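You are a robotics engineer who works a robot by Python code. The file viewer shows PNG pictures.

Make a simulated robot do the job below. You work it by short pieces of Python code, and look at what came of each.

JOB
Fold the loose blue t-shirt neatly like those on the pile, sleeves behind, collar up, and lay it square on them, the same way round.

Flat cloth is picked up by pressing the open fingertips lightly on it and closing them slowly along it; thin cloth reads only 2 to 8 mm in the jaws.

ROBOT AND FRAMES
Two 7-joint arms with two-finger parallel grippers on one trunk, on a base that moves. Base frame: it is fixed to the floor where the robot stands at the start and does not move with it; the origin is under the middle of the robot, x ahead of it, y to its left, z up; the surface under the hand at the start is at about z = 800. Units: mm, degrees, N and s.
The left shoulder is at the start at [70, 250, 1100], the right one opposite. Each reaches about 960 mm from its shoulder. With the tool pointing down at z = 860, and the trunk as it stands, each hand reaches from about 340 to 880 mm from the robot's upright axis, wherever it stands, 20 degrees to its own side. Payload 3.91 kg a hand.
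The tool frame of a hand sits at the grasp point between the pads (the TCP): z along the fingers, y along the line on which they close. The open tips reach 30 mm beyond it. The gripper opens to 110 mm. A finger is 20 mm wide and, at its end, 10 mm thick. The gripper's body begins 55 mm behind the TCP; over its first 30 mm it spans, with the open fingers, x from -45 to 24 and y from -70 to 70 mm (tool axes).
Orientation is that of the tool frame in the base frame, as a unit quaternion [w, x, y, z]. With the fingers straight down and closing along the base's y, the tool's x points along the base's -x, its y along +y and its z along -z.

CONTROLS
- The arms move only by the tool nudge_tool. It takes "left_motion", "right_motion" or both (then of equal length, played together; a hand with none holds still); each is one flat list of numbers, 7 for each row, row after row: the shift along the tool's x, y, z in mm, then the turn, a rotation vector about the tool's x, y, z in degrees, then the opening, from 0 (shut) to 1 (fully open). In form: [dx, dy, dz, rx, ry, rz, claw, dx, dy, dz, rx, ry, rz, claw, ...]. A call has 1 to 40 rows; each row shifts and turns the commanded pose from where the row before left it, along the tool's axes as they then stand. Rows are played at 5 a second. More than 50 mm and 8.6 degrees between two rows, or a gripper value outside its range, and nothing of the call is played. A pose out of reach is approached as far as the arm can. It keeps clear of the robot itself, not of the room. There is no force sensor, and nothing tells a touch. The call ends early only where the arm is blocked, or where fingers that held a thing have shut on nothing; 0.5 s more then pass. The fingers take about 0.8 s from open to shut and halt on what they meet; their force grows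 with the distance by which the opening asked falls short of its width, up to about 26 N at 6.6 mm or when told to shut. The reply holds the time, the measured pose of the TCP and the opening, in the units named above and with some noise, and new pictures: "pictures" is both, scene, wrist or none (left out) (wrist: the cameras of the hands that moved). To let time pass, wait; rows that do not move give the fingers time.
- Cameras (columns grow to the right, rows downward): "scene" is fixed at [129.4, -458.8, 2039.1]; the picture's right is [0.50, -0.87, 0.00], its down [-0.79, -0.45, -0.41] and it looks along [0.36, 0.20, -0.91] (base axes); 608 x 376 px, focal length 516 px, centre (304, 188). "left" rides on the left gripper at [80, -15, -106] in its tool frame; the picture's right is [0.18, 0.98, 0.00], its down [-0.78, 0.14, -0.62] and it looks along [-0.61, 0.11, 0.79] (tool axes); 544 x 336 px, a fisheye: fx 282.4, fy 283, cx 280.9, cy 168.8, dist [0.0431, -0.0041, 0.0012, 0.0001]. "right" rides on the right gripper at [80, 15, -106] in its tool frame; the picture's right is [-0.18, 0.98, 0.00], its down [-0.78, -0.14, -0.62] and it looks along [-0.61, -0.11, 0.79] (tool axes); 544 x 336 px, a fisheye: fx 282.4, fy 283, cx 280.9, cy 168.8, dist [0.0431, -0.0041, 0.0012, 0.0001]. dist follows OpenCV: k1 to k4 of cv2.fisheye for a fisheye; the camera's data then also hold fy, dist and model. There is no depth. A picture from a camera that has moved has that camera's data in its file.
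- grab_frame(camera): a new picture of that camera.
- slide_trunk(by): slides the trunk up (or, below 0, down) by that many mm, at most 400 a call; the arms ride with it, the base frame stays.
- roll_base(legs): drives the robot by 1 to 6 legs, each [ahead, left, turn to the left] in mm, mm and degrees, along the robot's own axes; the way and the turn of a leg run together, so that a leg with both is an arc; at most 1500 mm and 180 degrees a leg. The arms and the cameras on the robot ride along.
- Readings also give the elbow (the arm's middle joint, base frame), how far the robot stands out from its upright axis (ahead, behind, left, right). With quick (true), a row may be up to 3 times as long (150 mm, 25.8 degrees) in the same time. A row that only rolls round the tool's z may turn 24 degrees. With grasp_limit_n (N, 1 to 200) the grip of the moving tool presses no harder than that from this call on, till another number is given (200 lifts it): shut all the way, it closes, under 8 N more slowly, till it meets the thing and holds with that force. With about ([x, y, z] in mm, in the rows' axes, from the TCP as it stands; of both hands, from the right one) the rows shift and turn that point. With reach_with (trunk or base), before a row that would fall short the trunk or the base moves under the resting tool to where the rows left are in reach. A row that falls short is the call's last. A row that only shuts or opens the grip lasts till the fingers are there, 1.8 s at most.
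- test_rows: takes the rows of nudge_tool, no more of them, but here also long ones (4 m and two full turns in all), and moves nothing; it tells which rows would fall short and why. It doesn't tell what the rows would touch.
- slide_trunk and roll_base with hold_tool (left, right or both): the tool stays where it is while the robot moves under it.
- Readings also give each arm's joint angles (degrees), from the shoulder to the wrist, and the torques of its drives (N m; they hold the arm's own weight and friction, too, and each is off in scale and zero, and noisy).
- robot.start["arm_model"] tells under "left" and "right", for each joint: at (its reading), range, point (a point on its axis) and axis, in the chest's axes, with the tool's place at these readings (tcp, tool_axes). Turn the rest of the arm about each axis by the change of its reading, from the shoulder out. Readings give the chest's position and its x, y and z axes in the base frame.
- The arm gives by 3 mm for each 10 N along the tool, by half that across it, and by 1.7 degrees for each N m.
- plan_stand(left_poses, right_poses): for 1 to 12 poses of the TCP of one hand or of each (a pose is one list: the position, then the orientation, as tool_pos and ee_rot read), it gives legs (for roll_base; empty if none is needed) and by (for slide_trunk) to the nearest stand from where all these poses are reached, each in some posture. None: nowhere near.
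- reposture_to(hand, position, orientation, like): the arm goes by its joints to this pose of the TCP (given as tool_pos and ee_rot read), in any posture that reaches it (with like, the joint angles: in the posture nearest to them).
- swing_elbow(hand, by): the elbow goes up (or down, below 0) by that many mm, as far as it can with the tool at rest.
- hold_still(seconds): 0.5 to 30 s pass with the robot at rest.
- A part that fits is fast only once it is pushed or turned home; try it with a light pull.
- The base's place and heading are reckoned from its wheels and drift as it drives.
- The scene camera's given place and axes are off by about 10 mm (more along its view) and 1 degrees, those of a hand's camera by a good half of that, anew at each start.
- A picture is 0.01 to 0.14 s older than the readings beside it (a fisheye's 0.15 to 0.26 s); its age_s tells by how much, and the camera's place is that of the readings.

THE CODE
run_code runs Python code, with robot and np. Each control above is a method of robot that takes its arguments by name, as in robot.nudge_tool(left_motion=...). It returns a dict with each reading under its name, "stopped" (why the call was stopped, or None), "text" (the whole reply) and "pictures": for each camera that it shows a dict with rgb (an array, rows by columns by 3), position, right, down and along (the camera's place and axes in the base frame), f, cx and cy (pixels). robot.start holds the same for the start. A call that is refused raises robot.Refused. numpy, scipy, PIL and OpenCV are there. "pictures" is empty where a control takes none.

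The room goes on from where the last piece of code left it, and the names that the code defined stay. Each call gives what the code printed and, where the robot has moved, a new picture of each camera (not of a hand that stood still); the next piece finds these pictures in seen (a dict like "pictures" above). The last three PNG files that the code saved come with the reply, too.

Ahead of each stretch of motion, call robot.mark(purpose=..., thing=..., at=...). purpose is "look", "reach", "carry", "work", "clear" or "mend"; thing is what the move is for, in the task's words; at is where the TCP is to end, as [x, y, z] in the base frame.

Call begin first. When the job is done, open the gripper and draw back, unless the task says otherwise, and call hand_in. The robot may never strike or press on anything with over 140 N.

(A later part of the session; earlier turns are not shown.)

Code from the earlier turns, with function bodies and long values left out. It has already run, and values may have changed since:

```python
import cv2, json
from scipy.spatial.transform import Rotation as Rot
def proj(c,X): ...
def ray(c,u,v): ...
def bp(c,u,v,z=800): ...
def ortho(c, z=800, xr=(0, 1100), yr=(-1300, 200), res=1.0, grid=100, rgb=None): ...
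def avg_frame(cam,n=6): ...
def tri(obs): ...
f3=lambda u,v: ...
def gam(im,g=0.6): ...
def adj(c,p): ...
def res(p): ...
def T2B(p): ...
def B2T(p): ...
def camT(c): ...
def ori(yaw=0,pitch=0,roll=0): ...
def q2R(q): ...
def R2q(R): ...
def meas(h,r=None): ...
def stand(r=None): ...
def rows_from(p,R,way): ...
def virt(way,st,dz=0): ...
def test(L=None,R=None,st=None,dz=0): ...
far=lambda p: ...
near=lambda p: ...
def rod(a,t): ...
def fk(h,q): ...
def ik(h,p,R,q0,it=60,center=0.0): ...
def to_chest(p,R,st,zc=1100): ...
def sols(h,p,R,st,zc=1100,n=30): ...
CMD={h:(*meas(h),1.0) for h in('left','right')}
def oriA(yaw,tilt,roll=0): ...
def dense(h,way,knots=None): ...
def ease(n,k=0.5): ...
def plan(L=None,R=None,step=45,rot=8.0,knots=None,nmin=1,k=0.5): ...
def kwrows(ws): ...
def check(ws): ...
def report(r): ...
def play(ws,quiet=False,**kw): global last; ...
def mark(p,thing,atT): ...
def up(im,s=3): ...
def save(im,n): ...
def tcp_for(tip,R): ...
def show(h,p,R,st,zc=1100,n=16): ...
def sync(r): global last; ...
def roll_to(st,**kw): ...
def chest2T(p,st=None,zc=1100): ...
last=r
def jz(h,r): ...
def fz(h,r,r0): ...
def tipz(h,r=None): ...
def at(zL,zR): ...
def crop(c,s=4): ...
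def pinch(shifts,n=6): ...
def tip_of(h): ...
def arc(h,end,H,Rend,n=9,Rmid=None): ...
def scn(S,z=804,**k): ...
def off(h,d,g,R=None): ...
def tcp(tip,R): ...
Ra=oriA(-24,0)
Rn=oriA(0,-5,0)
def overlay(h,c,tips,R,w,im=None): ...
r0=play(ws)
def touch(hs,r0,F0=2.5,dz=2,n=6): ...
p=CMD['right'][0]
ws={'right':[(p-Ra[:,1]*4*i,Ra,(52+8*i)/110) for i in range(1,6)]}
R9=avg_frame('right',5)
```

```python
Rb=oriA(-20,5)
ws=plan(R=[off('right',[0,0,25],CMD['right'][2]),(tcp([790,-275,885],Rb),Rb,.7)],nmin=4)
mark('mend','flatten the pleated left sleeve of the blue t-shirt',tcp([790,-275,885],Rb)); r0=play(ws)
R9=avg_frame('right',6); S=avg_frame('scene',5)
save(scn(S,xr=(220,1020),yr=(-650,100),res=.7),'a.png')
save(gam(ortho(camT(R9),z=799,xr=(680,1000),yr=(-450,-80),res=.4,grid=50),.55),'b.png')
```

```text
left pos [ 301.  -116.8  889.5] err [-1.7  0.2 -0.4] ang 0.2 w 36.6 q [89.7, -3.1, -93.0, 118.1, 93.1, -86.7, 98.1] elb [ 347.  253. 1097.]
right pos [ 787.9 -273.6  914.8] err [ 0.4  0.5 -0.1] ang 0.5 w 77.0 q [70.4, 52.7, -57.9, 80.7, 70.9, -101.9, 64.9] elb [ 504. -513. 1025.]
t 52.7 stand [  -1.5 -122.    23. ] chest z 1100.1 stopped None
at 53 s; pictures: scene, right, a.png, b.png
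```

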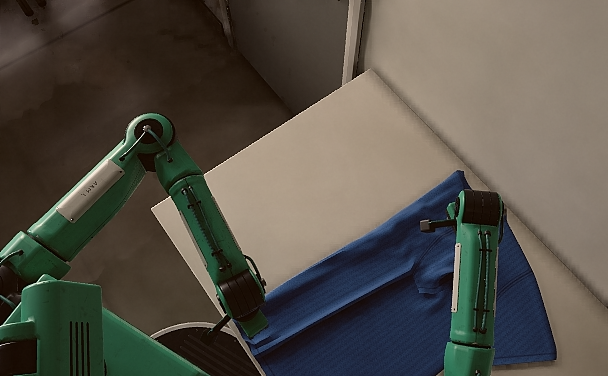

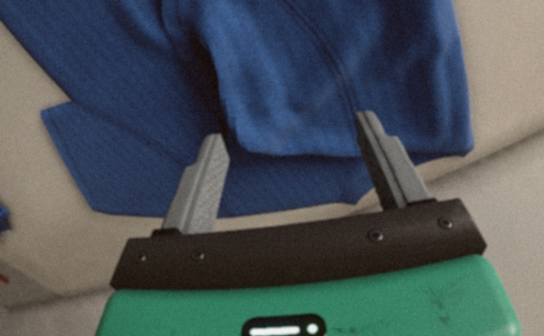

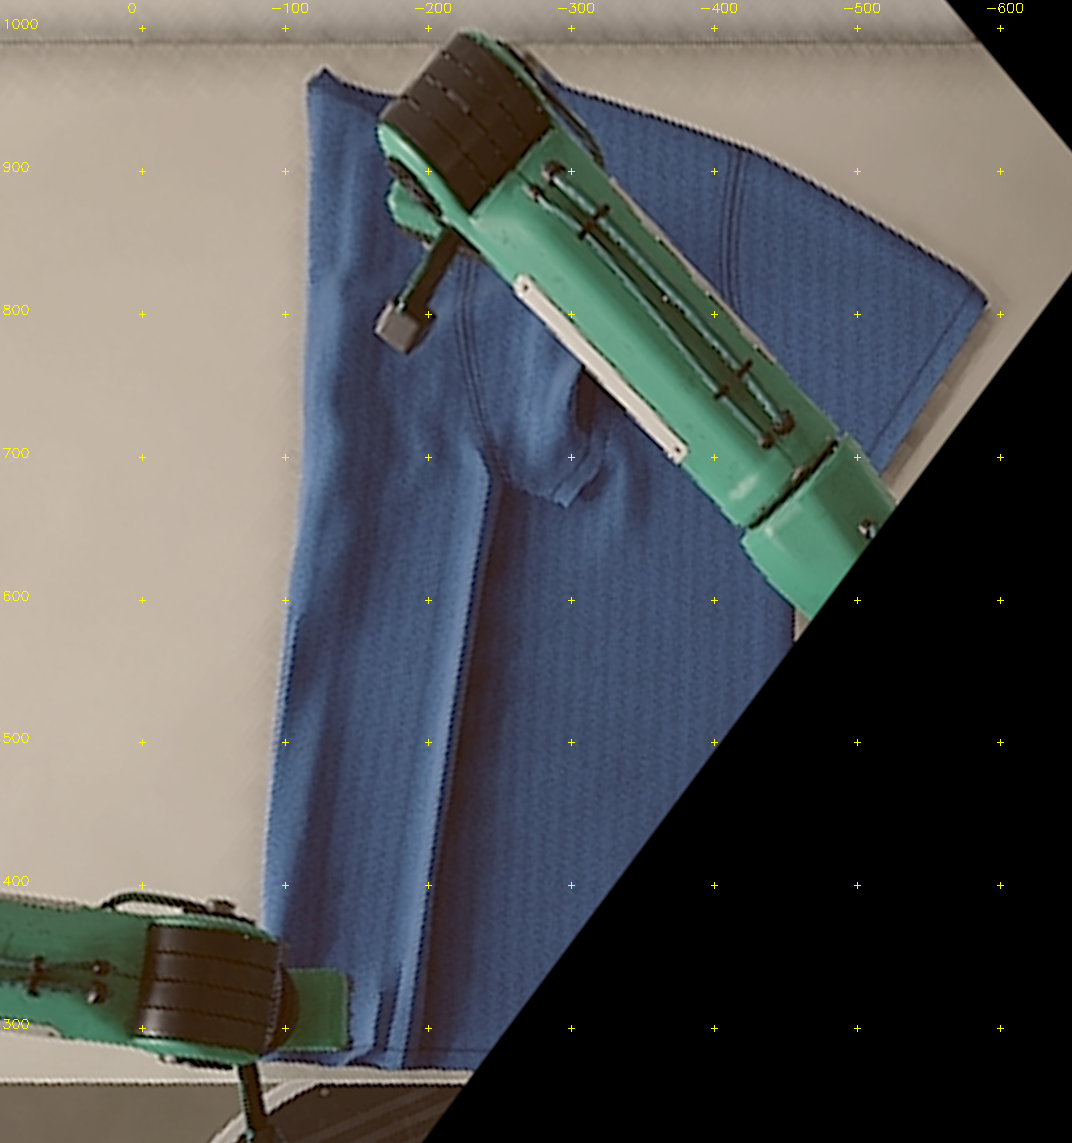

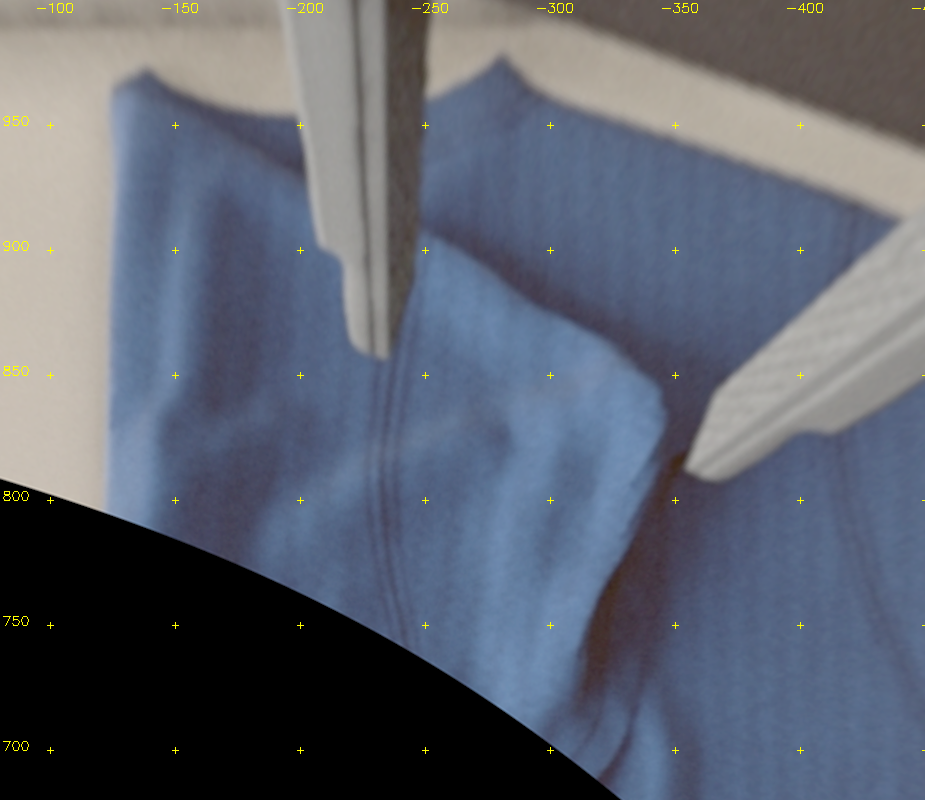

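```python
r0=play(plan(R=[(tcp([801,-311,836],Ra),Ra,56/110)],nmin=3),quiet=True)
R9=avg_frame('right',6)
save(overlay('right',R9,[800.5,-310,798],Ra,56,gam(R9['rgb'],.5))[:750,300:1400],'a.png')
```

```text
at 54 s; pictures: scene, right, a.png
```

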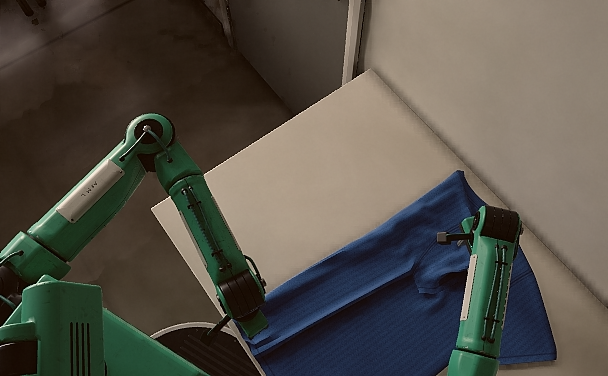

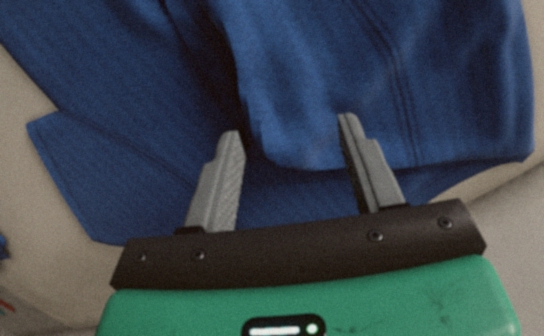

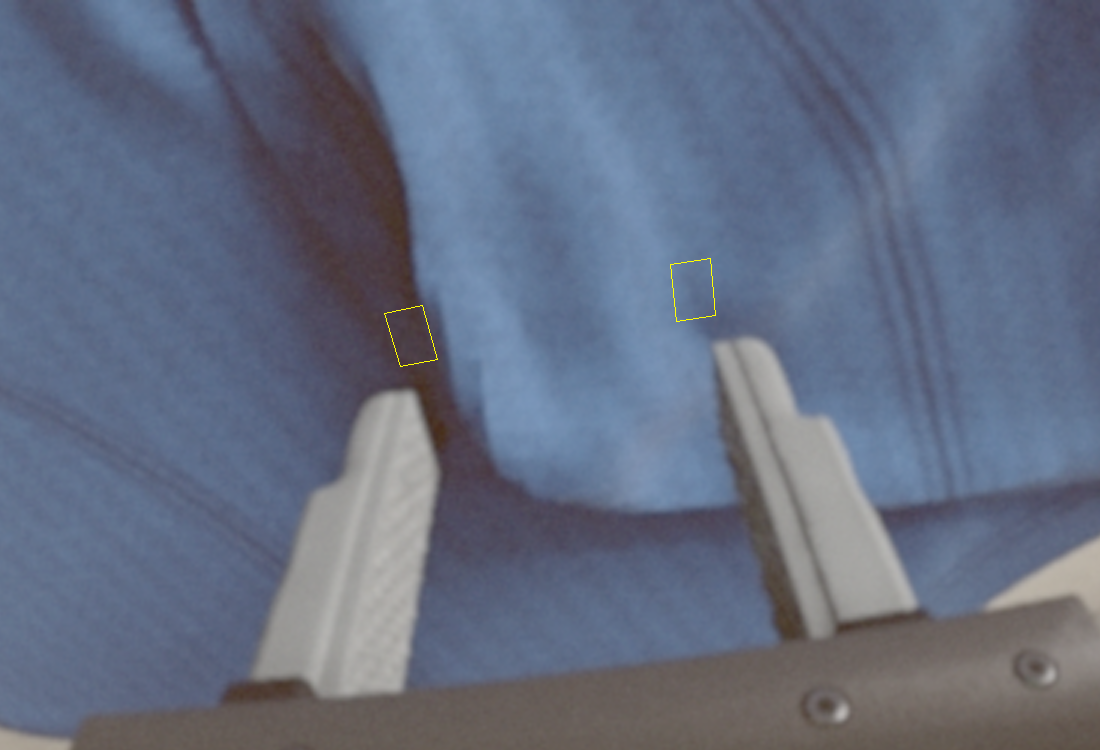

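```python
play(plan(R=[(tcp([783,-301,820],Ra),Ra,56/110),(tcp([781,-298,797],Ra),Ra,56/110)],nmin=4),quiet=True)
print(fz('right',last,r0),meas('right')[0]-CMD['right'][0])
p=CMD['right'][0]
ws={'right':[(p-Ra[:,1]*4*i+[0,0,min(i*.5,1.5)],Ra,(56+8*i)/110) for i in range(1,6)]}
play(ws,quiet=True)
R9=avg_frame('right',4); save(up(gam(R9['rgb'][:240,80:500],.55),3),'c.png')
Rb=oriA(-8,10)
ws=plan(R=[off('right',[0,0,25],CMD['right'][2]),(tcp([830,-250,890],Rb),Rb,.8)],nmin=4)
mark('reach','the folded left edge of the blue t-shirt',tcp([905,-170,803],Rb)); r0=play(ws)
R9=avg_frame('right',6); S=avg_frame('scene',5)
save(scn(S,xr=(220,1020),yr=(-650,100),res=.7),'a.png')
save(gam(ortho(camT(R9),z=799,xr=(680,1000),yr=(-450,-80),res=.4,grid=50),.55),'b.png')
```

```text
2.2131807827972243 [0.04 0.74 0.8 ]
left pos [ 301.1 -116.8  889.4] err [-1.6  0.2 -0.5] ang 0.2 w 36.6 q [89.8, -3.2, -92.9, 118.1, 93.2, -86.8, 98.1] elb [ 347.  253. 1097.]
right pos [ 825.  -249.1  920. ] err [0.2 0.1 0.5] ang 0.3 w 88.0 q [73.6, 48.7, -60.5, 75.2, 67.0, -97.1, 51.2] elb [ 518. -486. 1031.]
t 57.4 stand [  -1.5 -122.    23. ] chest z 1098.8 stopped None
at 57 s; pictures: scene, right, c.png, a.png, b.png
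```

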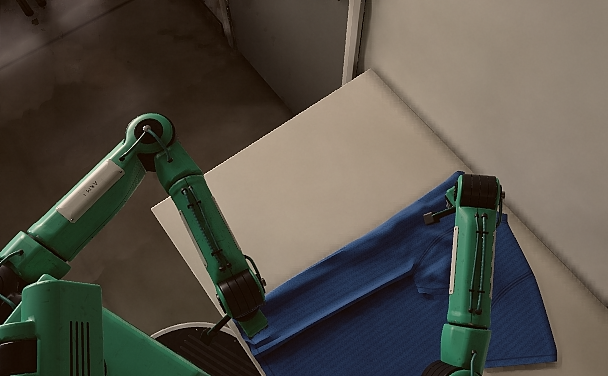

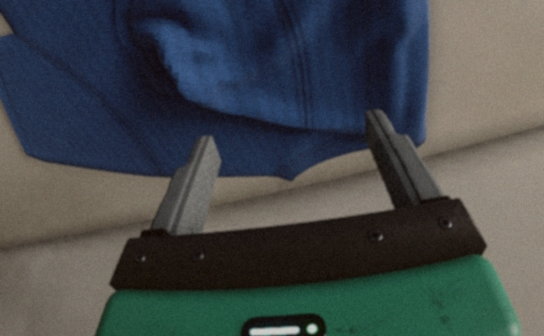

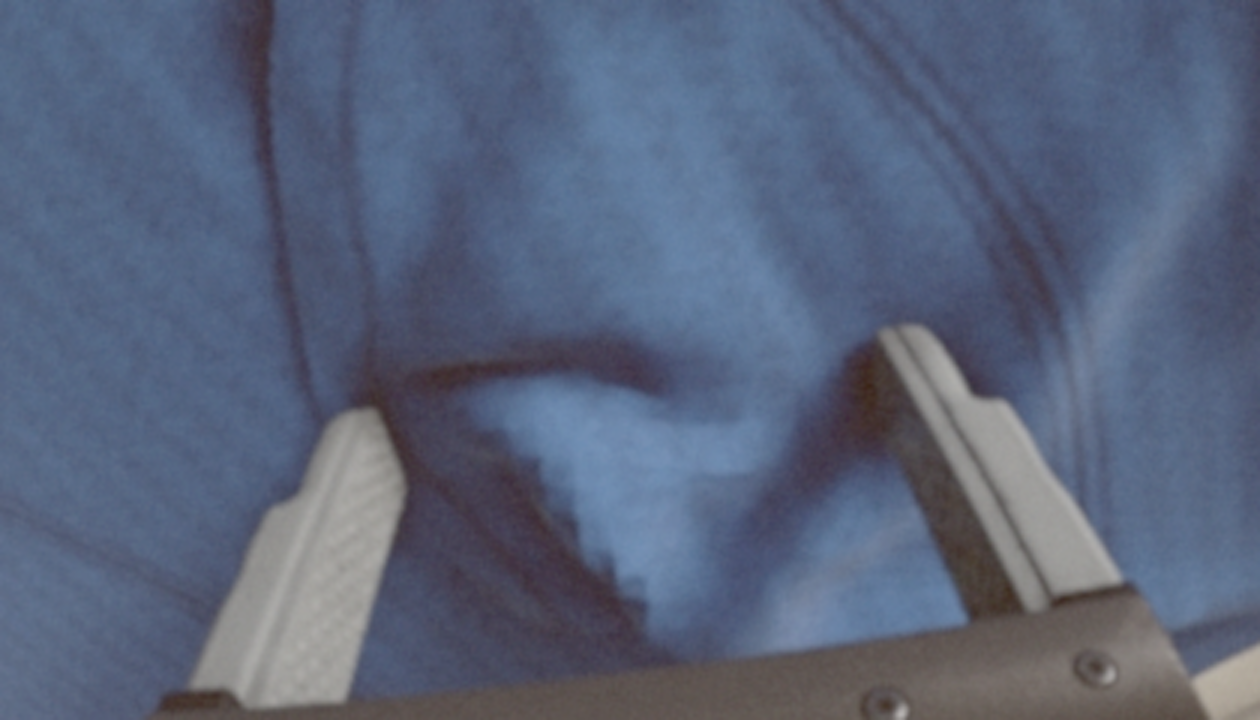

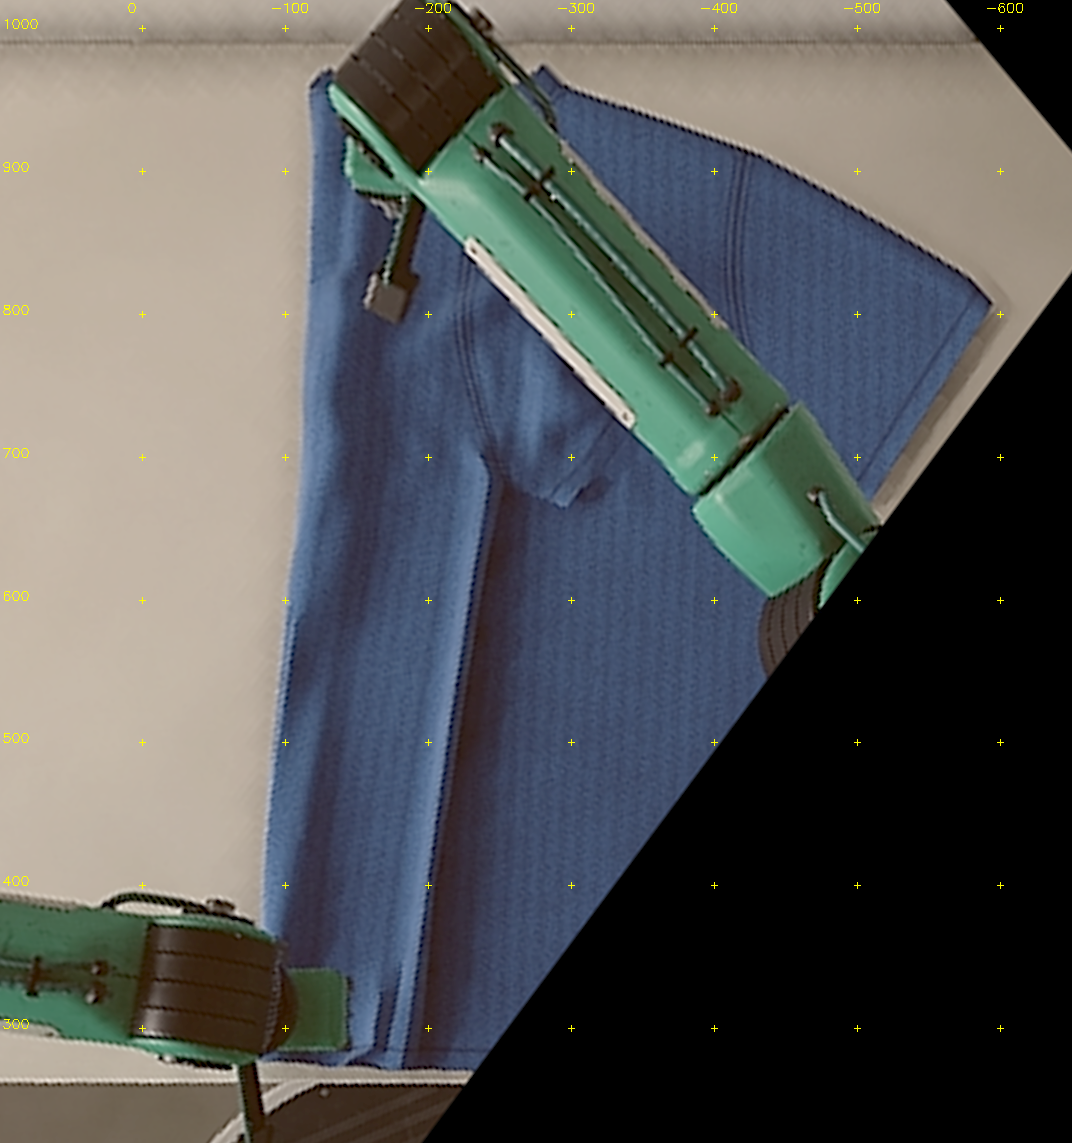

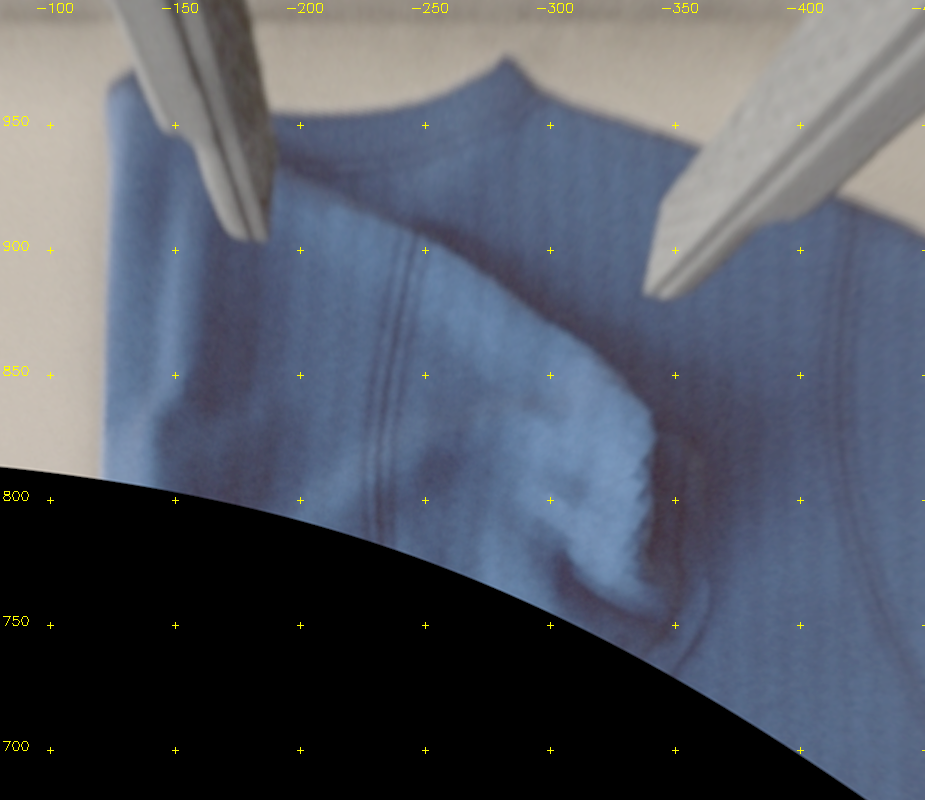

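```python
Rf=oriA(0,16); Rn=oriA(0,-3); g2=50/110
tF=np.array([897,-174.]); tN=np.array([294,-103.])
ws=plan(L=[(tcp([*tN,836],Rn),Rn,g2)],R=[(tcp([880,-190,865],Rf),Rf,.55),(tcp([*tF,832],Rf),Rf,g2)],nmin=4)
if check(ws):
    mark('reach','the folded left edge of the blue t-shirt',tcp([*tF,800],Rf)); r0=play(ws)
    R9=avg_frame('right',5); L9=avg_frame('left',5)
    save(overlay('right',R9,[*tF,800],Rf,50,gam(R9['rgb'],.55))[:750,300:1400],'a.png')
    save(overlay('left',L9,[*tN,807],Rn,50,gam(L9['rgb'],.55))[:650,300:1400],'b.png')
    save(np.hstack([gam(ortho(camT(R9),z=803,xr=(800,1000),yr=(-300,-80),res=.35,grid=50),.55),gam(ortho(camT(L9),z=810,xr=(230,430),yr=(-240,-20),res=.35,grid=50),.55)]),'c.png')
```

```text
4 rows: every row is in reach
left pos [ 294.2 -102.8  865.5] err [-1.4  0.2 -0.5] ang 0.2 w 50.6 q [88.5, -1.5, -96.1, 121.1, 88.3, -85.1, 99.6] elb [ 342.  264. 1087.]
right pos [ 888.1 -173.   860.3] err [-0.6  1.  -0.5] ang 0.1 w 49.9 q [73.7, 36.2, -64.5, 58.6, 59.8, -83.9, 41.4] elb [ 543. -403. 1014.]
t 58.8 stand [  -1.5 -122.    23. ] chest z 1099.3 stopped None
at 59 s; pictures: scene, right, left, a.png, b.png, c.png
```

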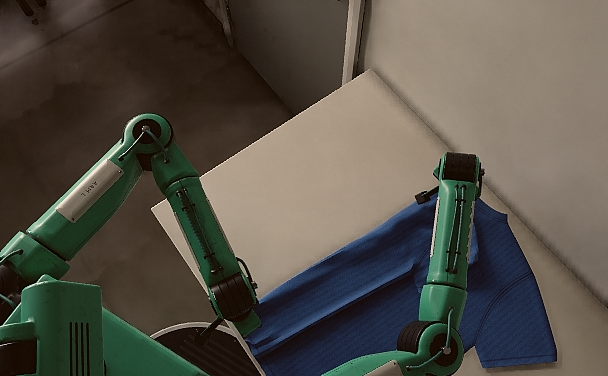

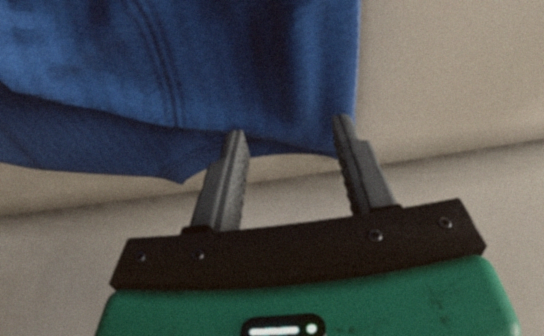

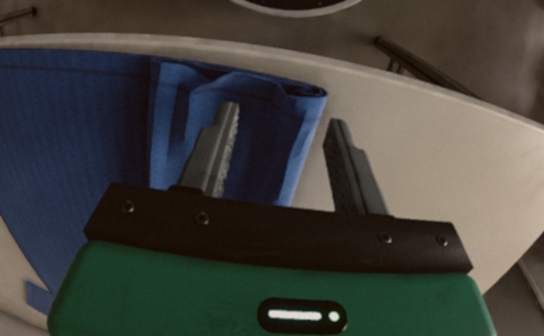

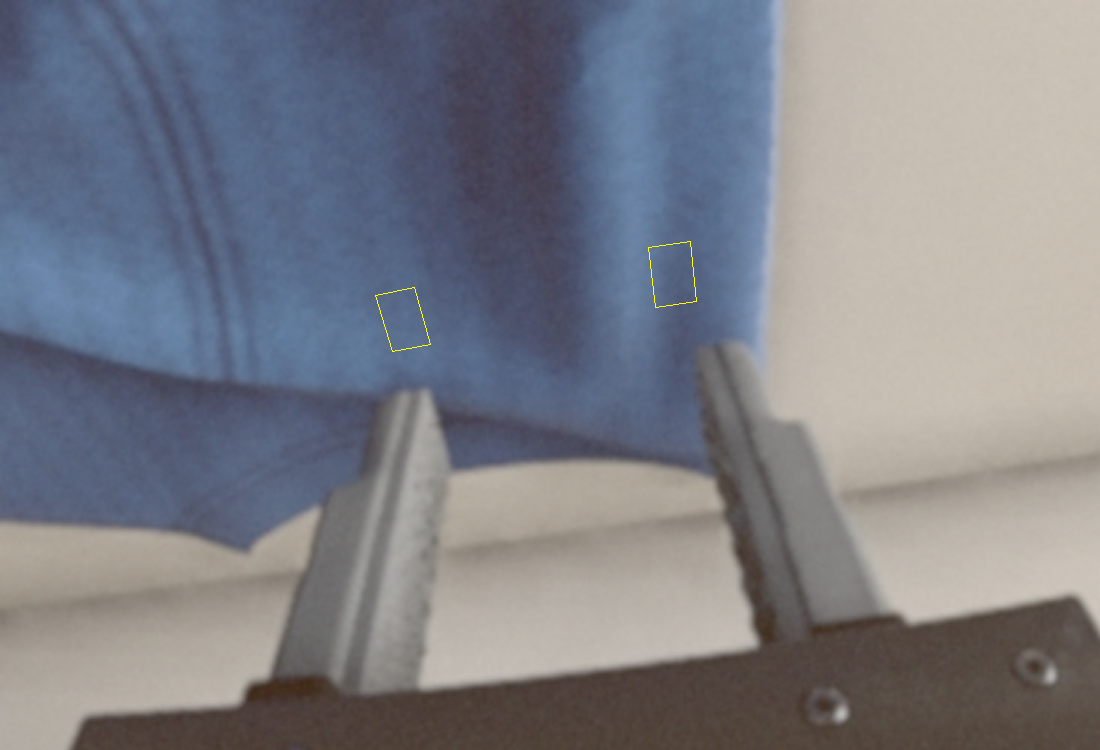

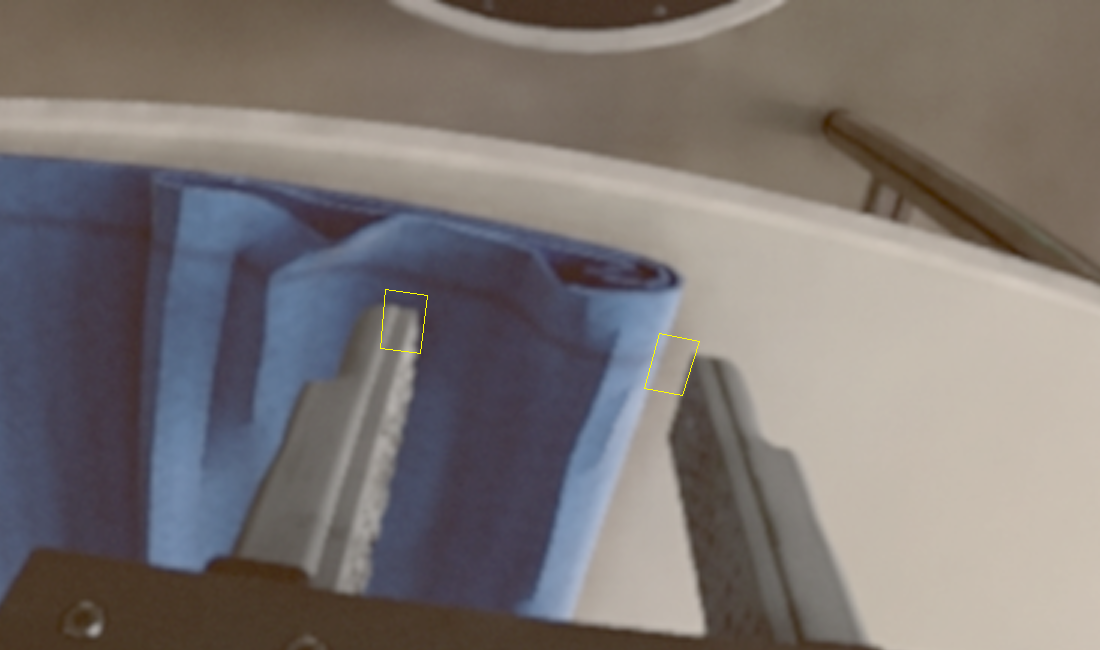

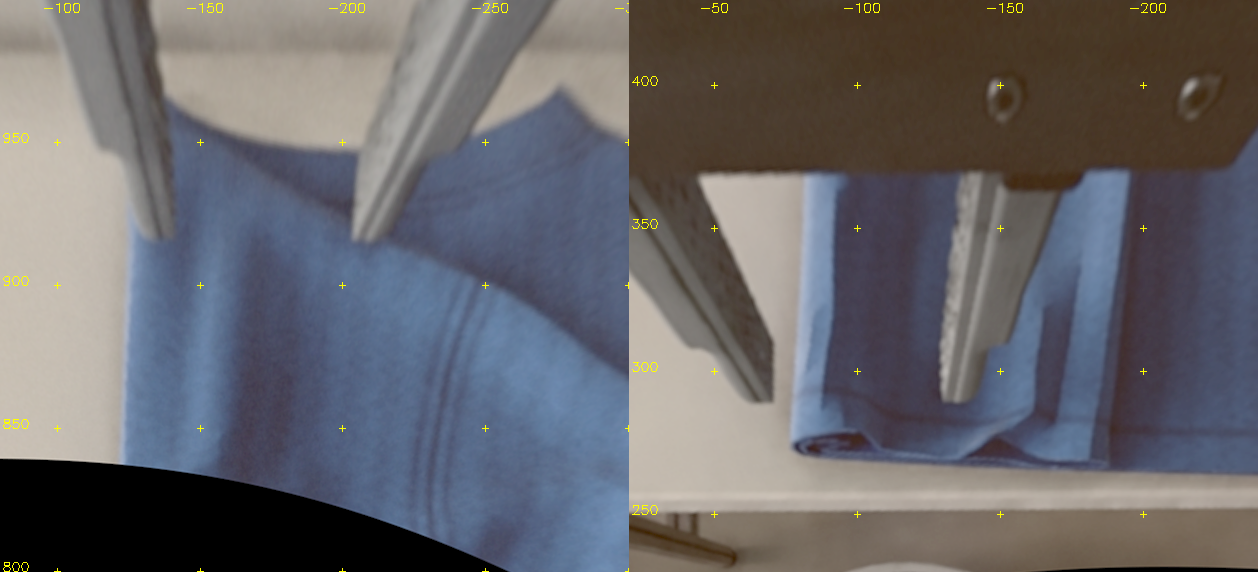

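```python
tF=np.array([901,-174.]); tN=np.array([296,-102.]); gL=54/110
play(plan(L=[(tcp([*tN,808],Rn),Rn,gL)],R=[(tcp([*tF,800.5],Rf),Rf,g2)],nmin=3),quiet=True)
touch(['left','right'],r0,F0=1.2,dz=1.5,n=5)
R9=avg_frame('right',3); L9=avg_frame('left',3)
save(np.hstack([crop(R9,3),crop(L9,3)]),'a.png')
```

```text
left cmd tip 808.0 meas 807.7 F 2.2
right cmd tip 800.5 meas 800.9 F -1.0
left cmd tip 806.5 meas 806.4 F 2.7
right cmd tip 799.0 meas 799.2 F 1.0
left cmd tip 805.0 meas 805.6 F 2.4
right cmd tip 797.5 meas 798.8 F 1.9
at 61 s; pictures: scene, right, left, a.png
```

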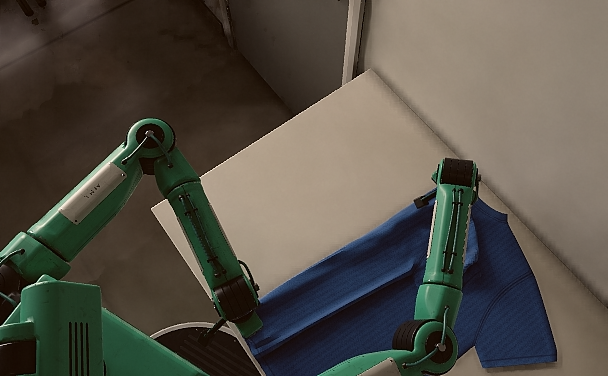

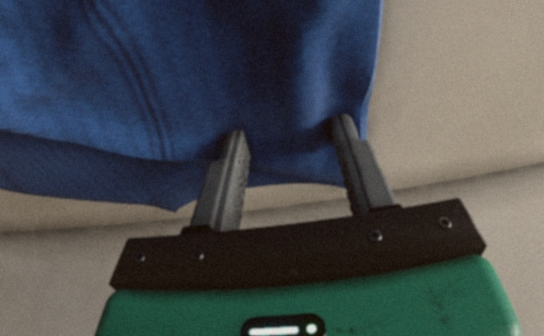

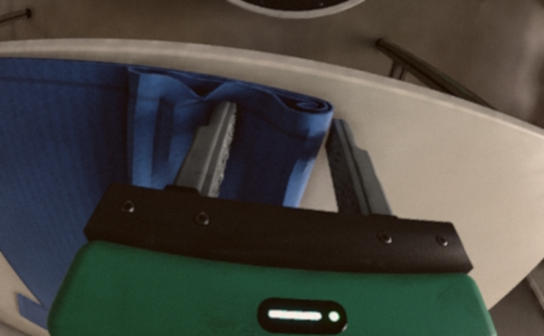

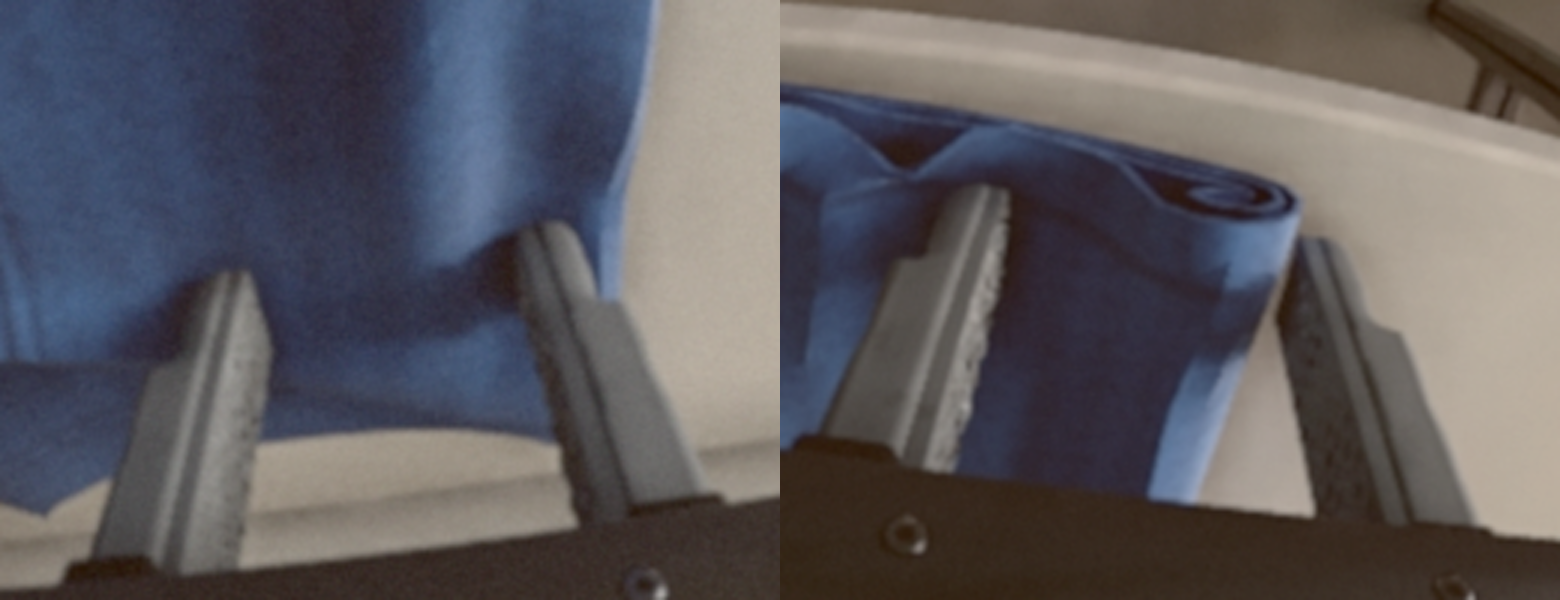

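```python
print(tip_of('left'),tip_of('right'),stand())
def pinch2(spec,n=7):
    ws={}
    for h,(dz,s) in spec.items():
        p,R,g=CMD[h]; p=p+[0,0,dz]
        ws[h]=[(p,R,g)]+[(p+np.asarray(s,float)*min(i/n,1),R,max(g*(1-i/n),0)) for i in range(1,n+3)]
    return play(ws)
mark('work','pinch the folded left edge of the blue t-shirt',CMD['right'][0]+[0,22,3])
r=pinch2({'left':(2.0,[0,22,0]),'right':(2.6,[0,21,0])})
R9=avg_frame('right',3); L9=avg_frame('left',3); S=avg_frame('scene',4)
save(np.hstack([crop(R9,3),crop(L9,3)]),'a.png'); save(scn(S,xr=(220,1020),yr=(-650,100),res=.7),'b.png')
```

```text
[ 296. -102.  805.] [ 901.  -174.   797.5] [  -1.46 -121.97   23.  ]
left pos [295.9 -80.6 836.9] err [-1.7 -0.6 -0.1] ang 0.2 w 7.4 q [86.4, 1.9, -99.5, 122.2, 84.7, -83.4, 97.7] elb [ 334.  286. 1071.]
right pos [ 892.8 -152.1  828.8] err [ 0.1  0.9 -0.1] ang 0.3 w 3.7 q [72.1, 32.4, -64.6, 54.0, 58.0, -81.2, 41.1] elb [ 543. -378. 1001.]
t 63.4 stand [  -1.5 -122.    23. ] chest z 1099.4 stopped None
at 64 s; pictures: scene, right, left, a.png, b.png
```

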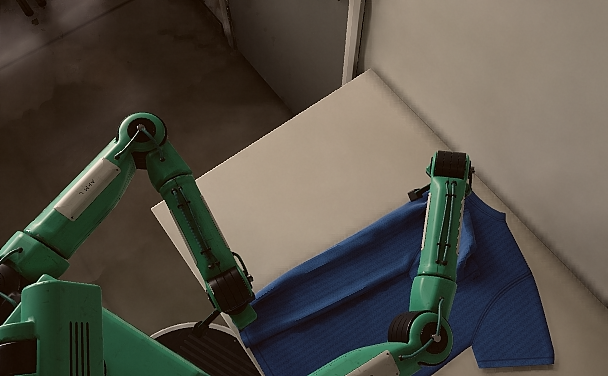

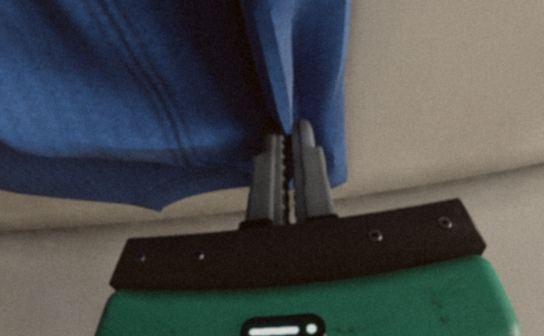

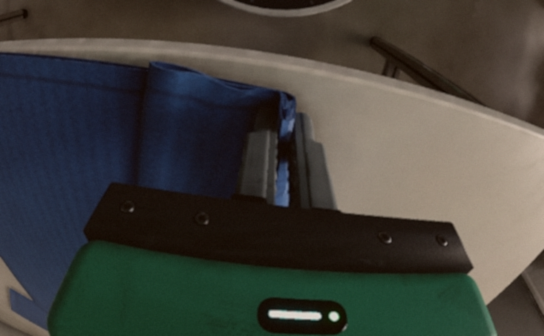

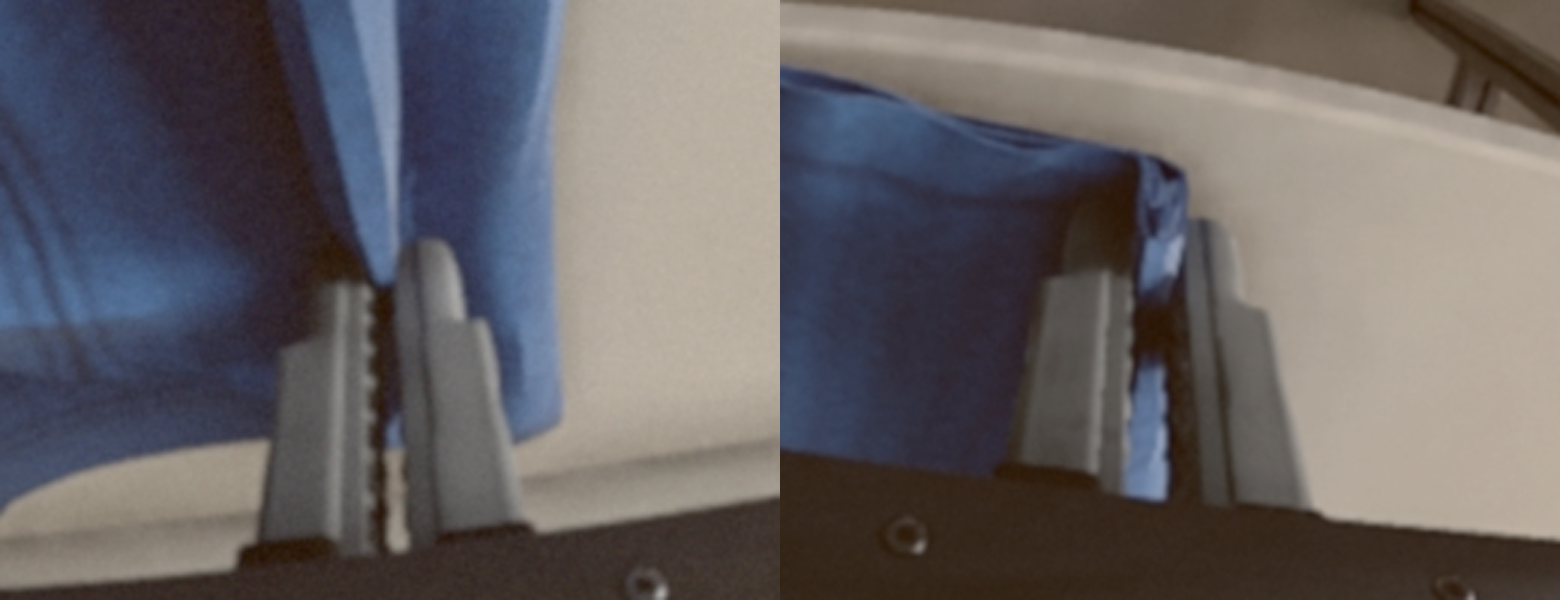

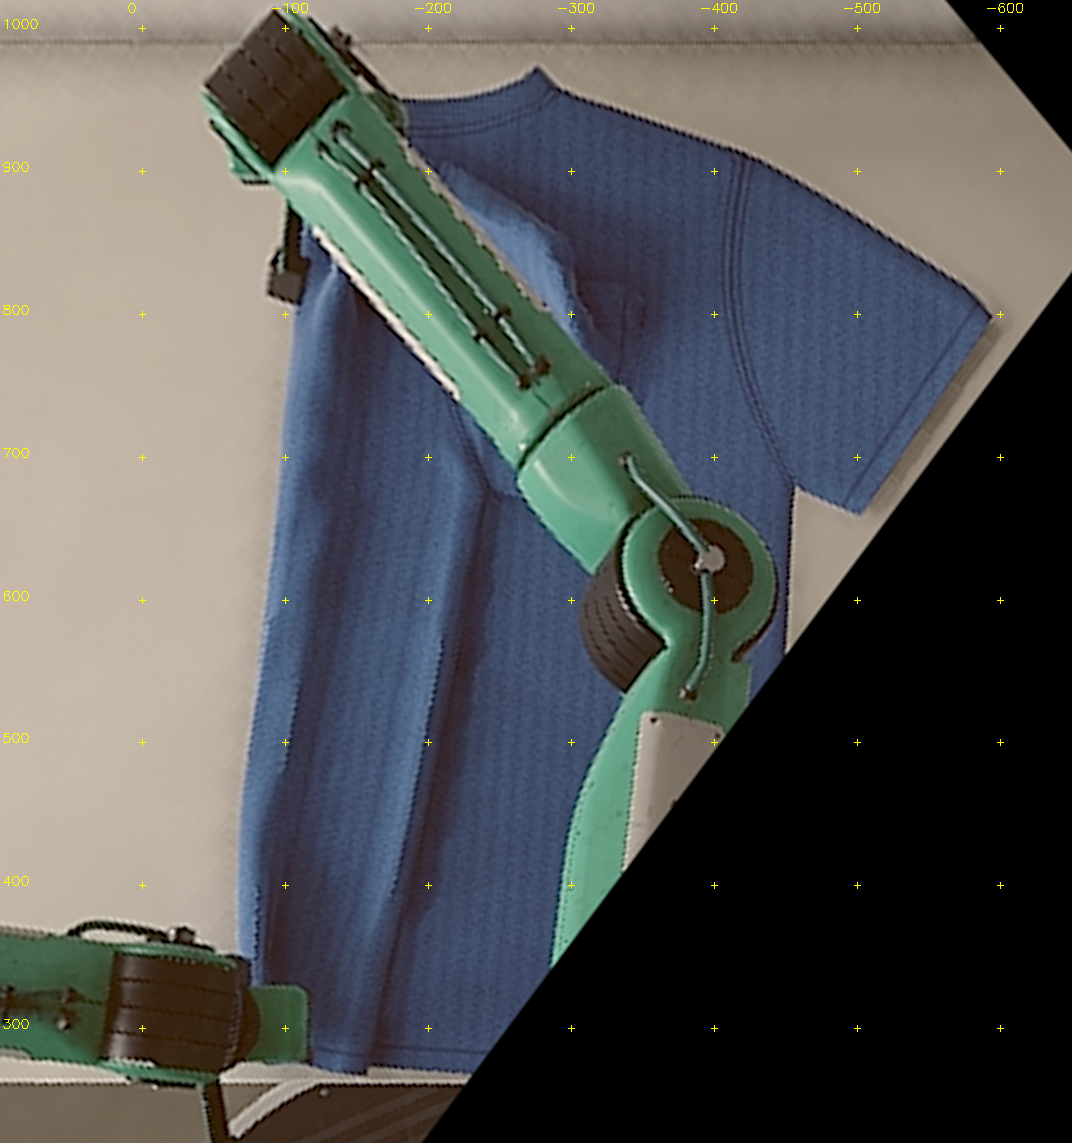

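```python
Rf2=oriA(-2,16,8); Rn2=oriA(-2,-6,0)
wl=[(tcp([295,-86,840],Rn),Rn,0),(tcp([294,-112,890],Rn2),Rn2,0),(tcp([293,-150,925],Rn2),Rn2,0)]
wr=[(tcp([900,-140,835],Rf),Rf,0),(tcp([899,-143,885],Rf2),Rf2,0),(tcp([898,-172,920],Rf2),Rf2,0)]
ws=plan(L=wl,R=wr,knots=[0,1,2.3,3.5],step=25)
if check(ws):
    mark('work','turn the body of the blue t-shirt over onto its right sleeve',wr[-1][0]); r=play(ws)
    R9=avg_frame('right',3); L9=avg_frame('left',3); S=avg_frame('scene',4)
    save(np.vstack([up(gam(R9['rgb'],.6),2),up(gam(L9['rgb'],.6),2)]),'a.png'); save(scn(S,xr=(220,1020),yr=(-650,100),res=.7),'b.png')
```

```text
8 rows: every row is in reach
left pos [ 294.5 -150.   955.1] err [-1.6  0.1  0.3] ang 0.4 w 7.3 q [94.6, -8.5, -85.4, 114.5, 101.3, -91.1, 98.6] elb [ 355.  216. 1133.]
right pos [ 889.  -174.9  948.1] err [-0.6  0.8 -0.5] ang 0.4 w 3.7 q [78.0, 38.3, -58.9, 60.6, 64.9, -87.9, 42.5] elb [ 544. -415. 1043.]
t 65.6 stand [  -1.5 -122.    23. ] chest z 1099.8 stopped None
at 66 s; pictures: scene, right, left, a.png, b.png
```

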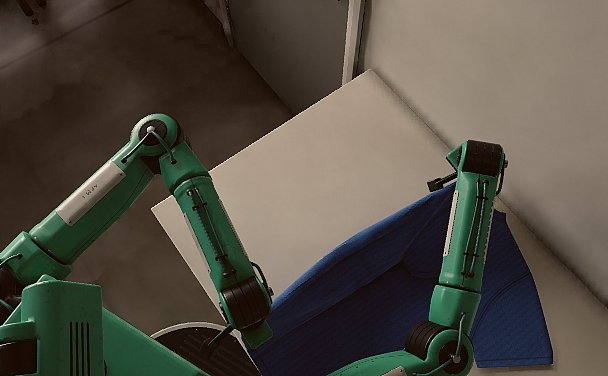

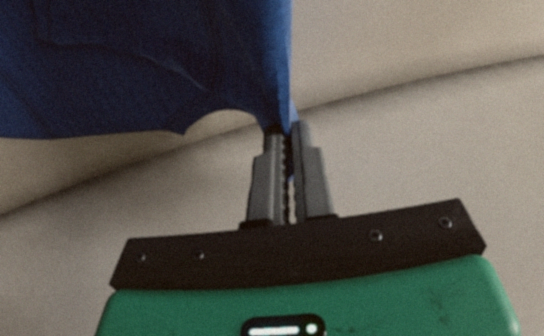

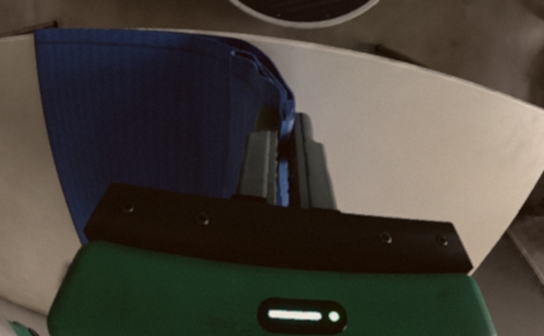

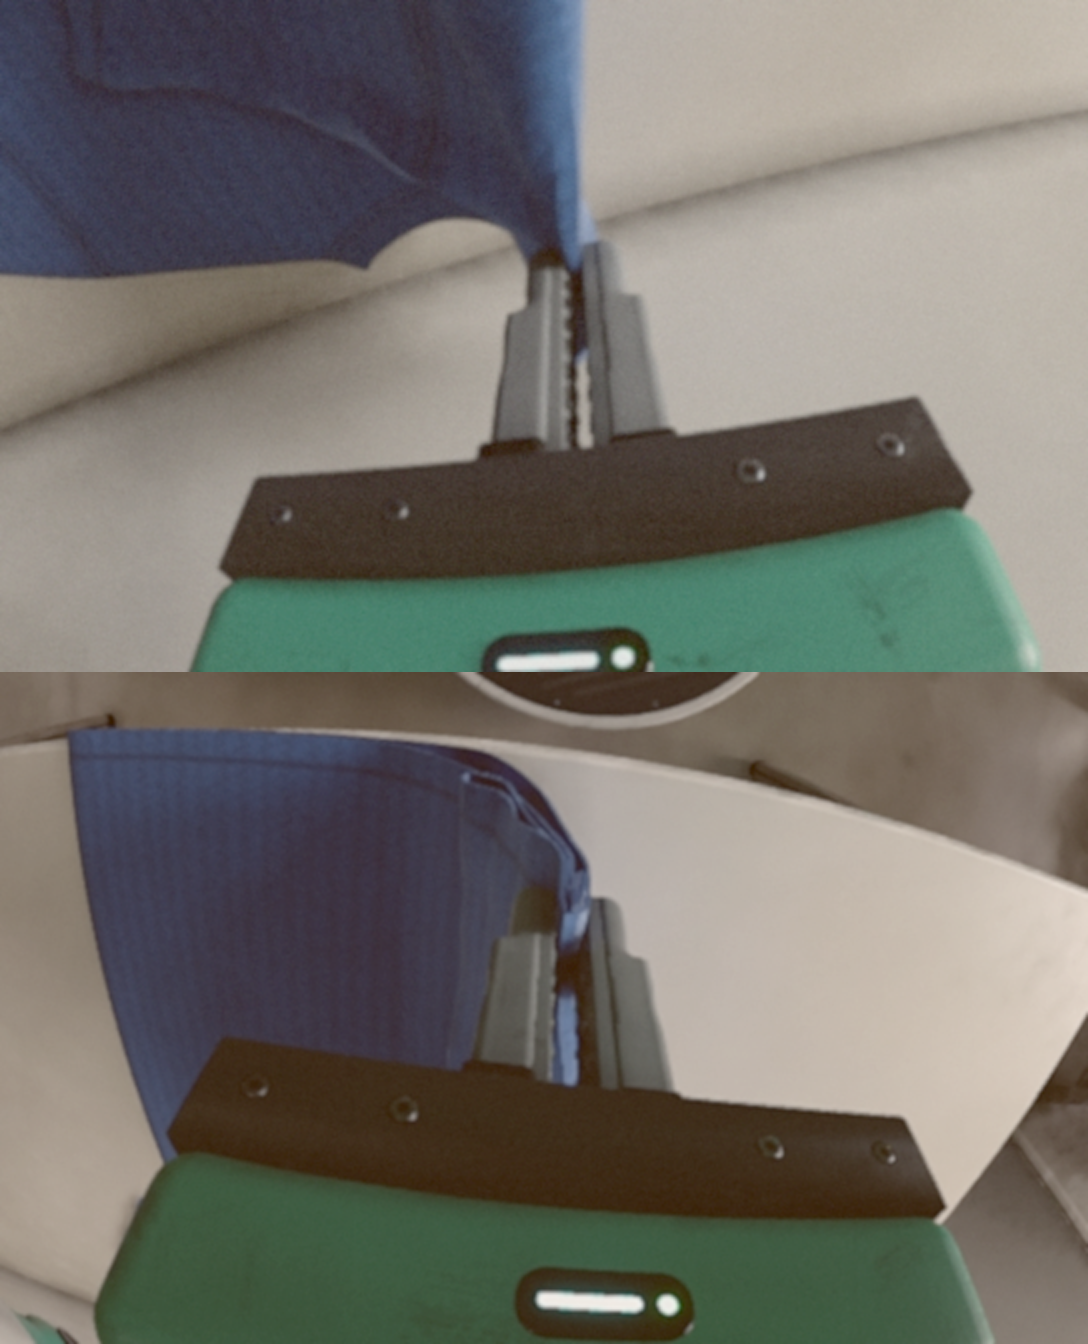

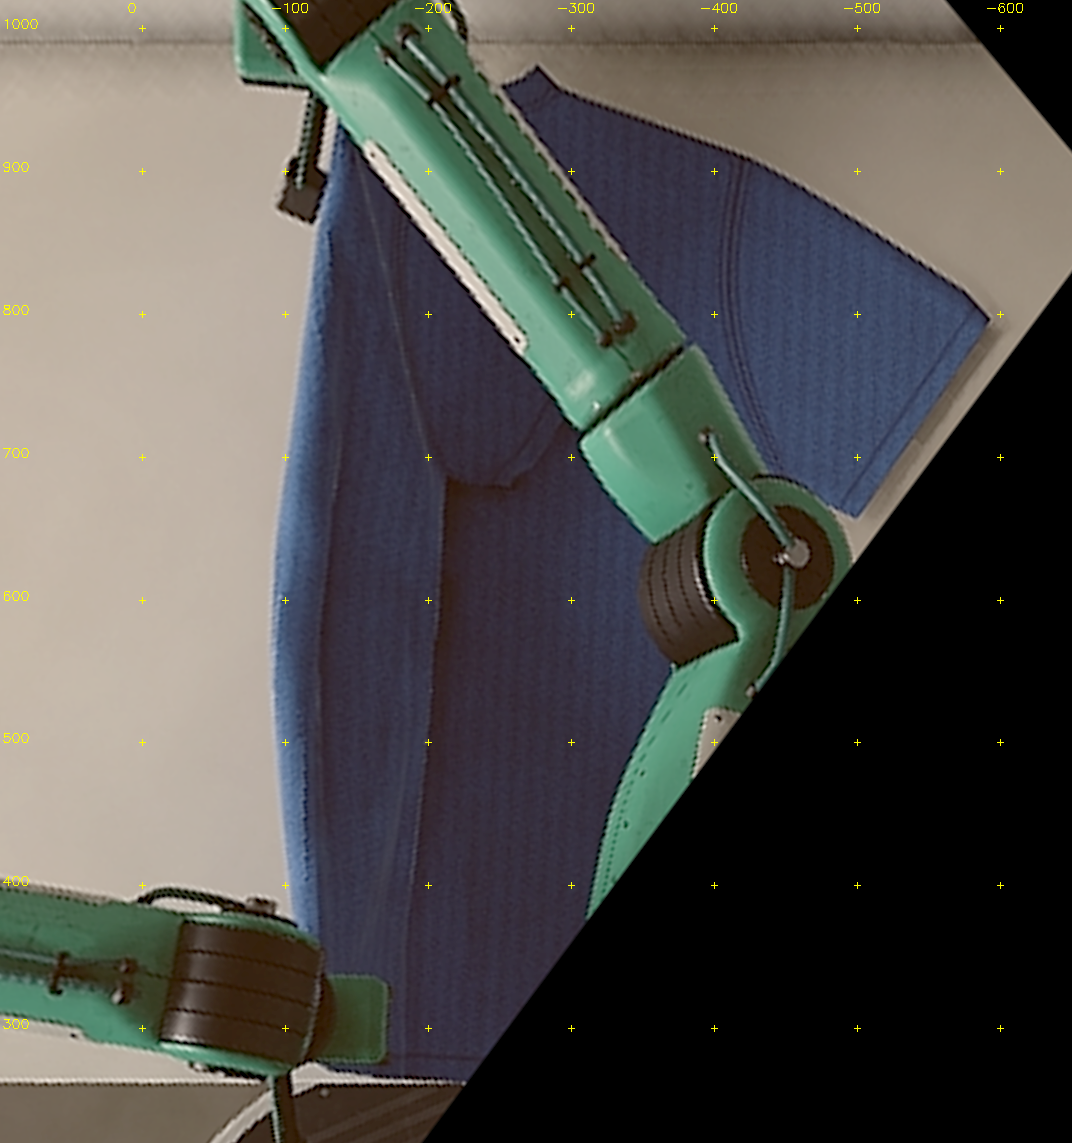

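```python
def Fvec(h,r,r0):
    x,Rx,Ps,As=fk(h,np.array(r[h+'_joint angles'])); J=np.cross(As,x-Ps)/1000
    d=np.array(r[h+'_joint torques'])-np.array(r0[h+'_joint torques']); wts=np.array([1,1,1.5,1.5,3,3,3.])
    F=-np.linalg.lstsq(J*wts[:,None],d*wts,rcond=None)[0]
    return Rot.from_euler('z',stand(r)[2],degrees=True).apply(F)
r0=last
ws=plan(L=[off('left',[-5,-12,2],0)],R=[off('right',[5,-12,2],0)],nmin=2)
if check(ws):
    r=play(ws); print(Fvec('left',r,r0),Fvec('right',r,r0))
    S=avg_frame('scene',4); save(scn(S,xr=(220,1020),yr=(-650,100),res=.7),'b.png')
```

```text
2 rows: every row is in reach
left pos [ 289.7 -162.5  957.2] err [-1.4 -0.4  0.4] ang 0.4 w 7.3 q [94.8, -10.4, -85.2, 113.7, 101.5, -91.0, 99.8] elb [ 357.  203. 1135.]
right pos [ 894.5 -186.7  949.9] err [-0.1  1.  -0.7] ang 0.4 w 3.7 q [78.1, 38.8, -58.5, 59.6, 65.0, -87.9, 41.0] elb [ 544. -419. 1044.]
t 67.0 stand [  -1.5 -122.    23. ] chest z 1100.0 stopped None
[ 0.73 -0.37 -1.02] [-0.23  0.16 -0.29]
at 68 s; pictures: scene, right, left, b.png
```

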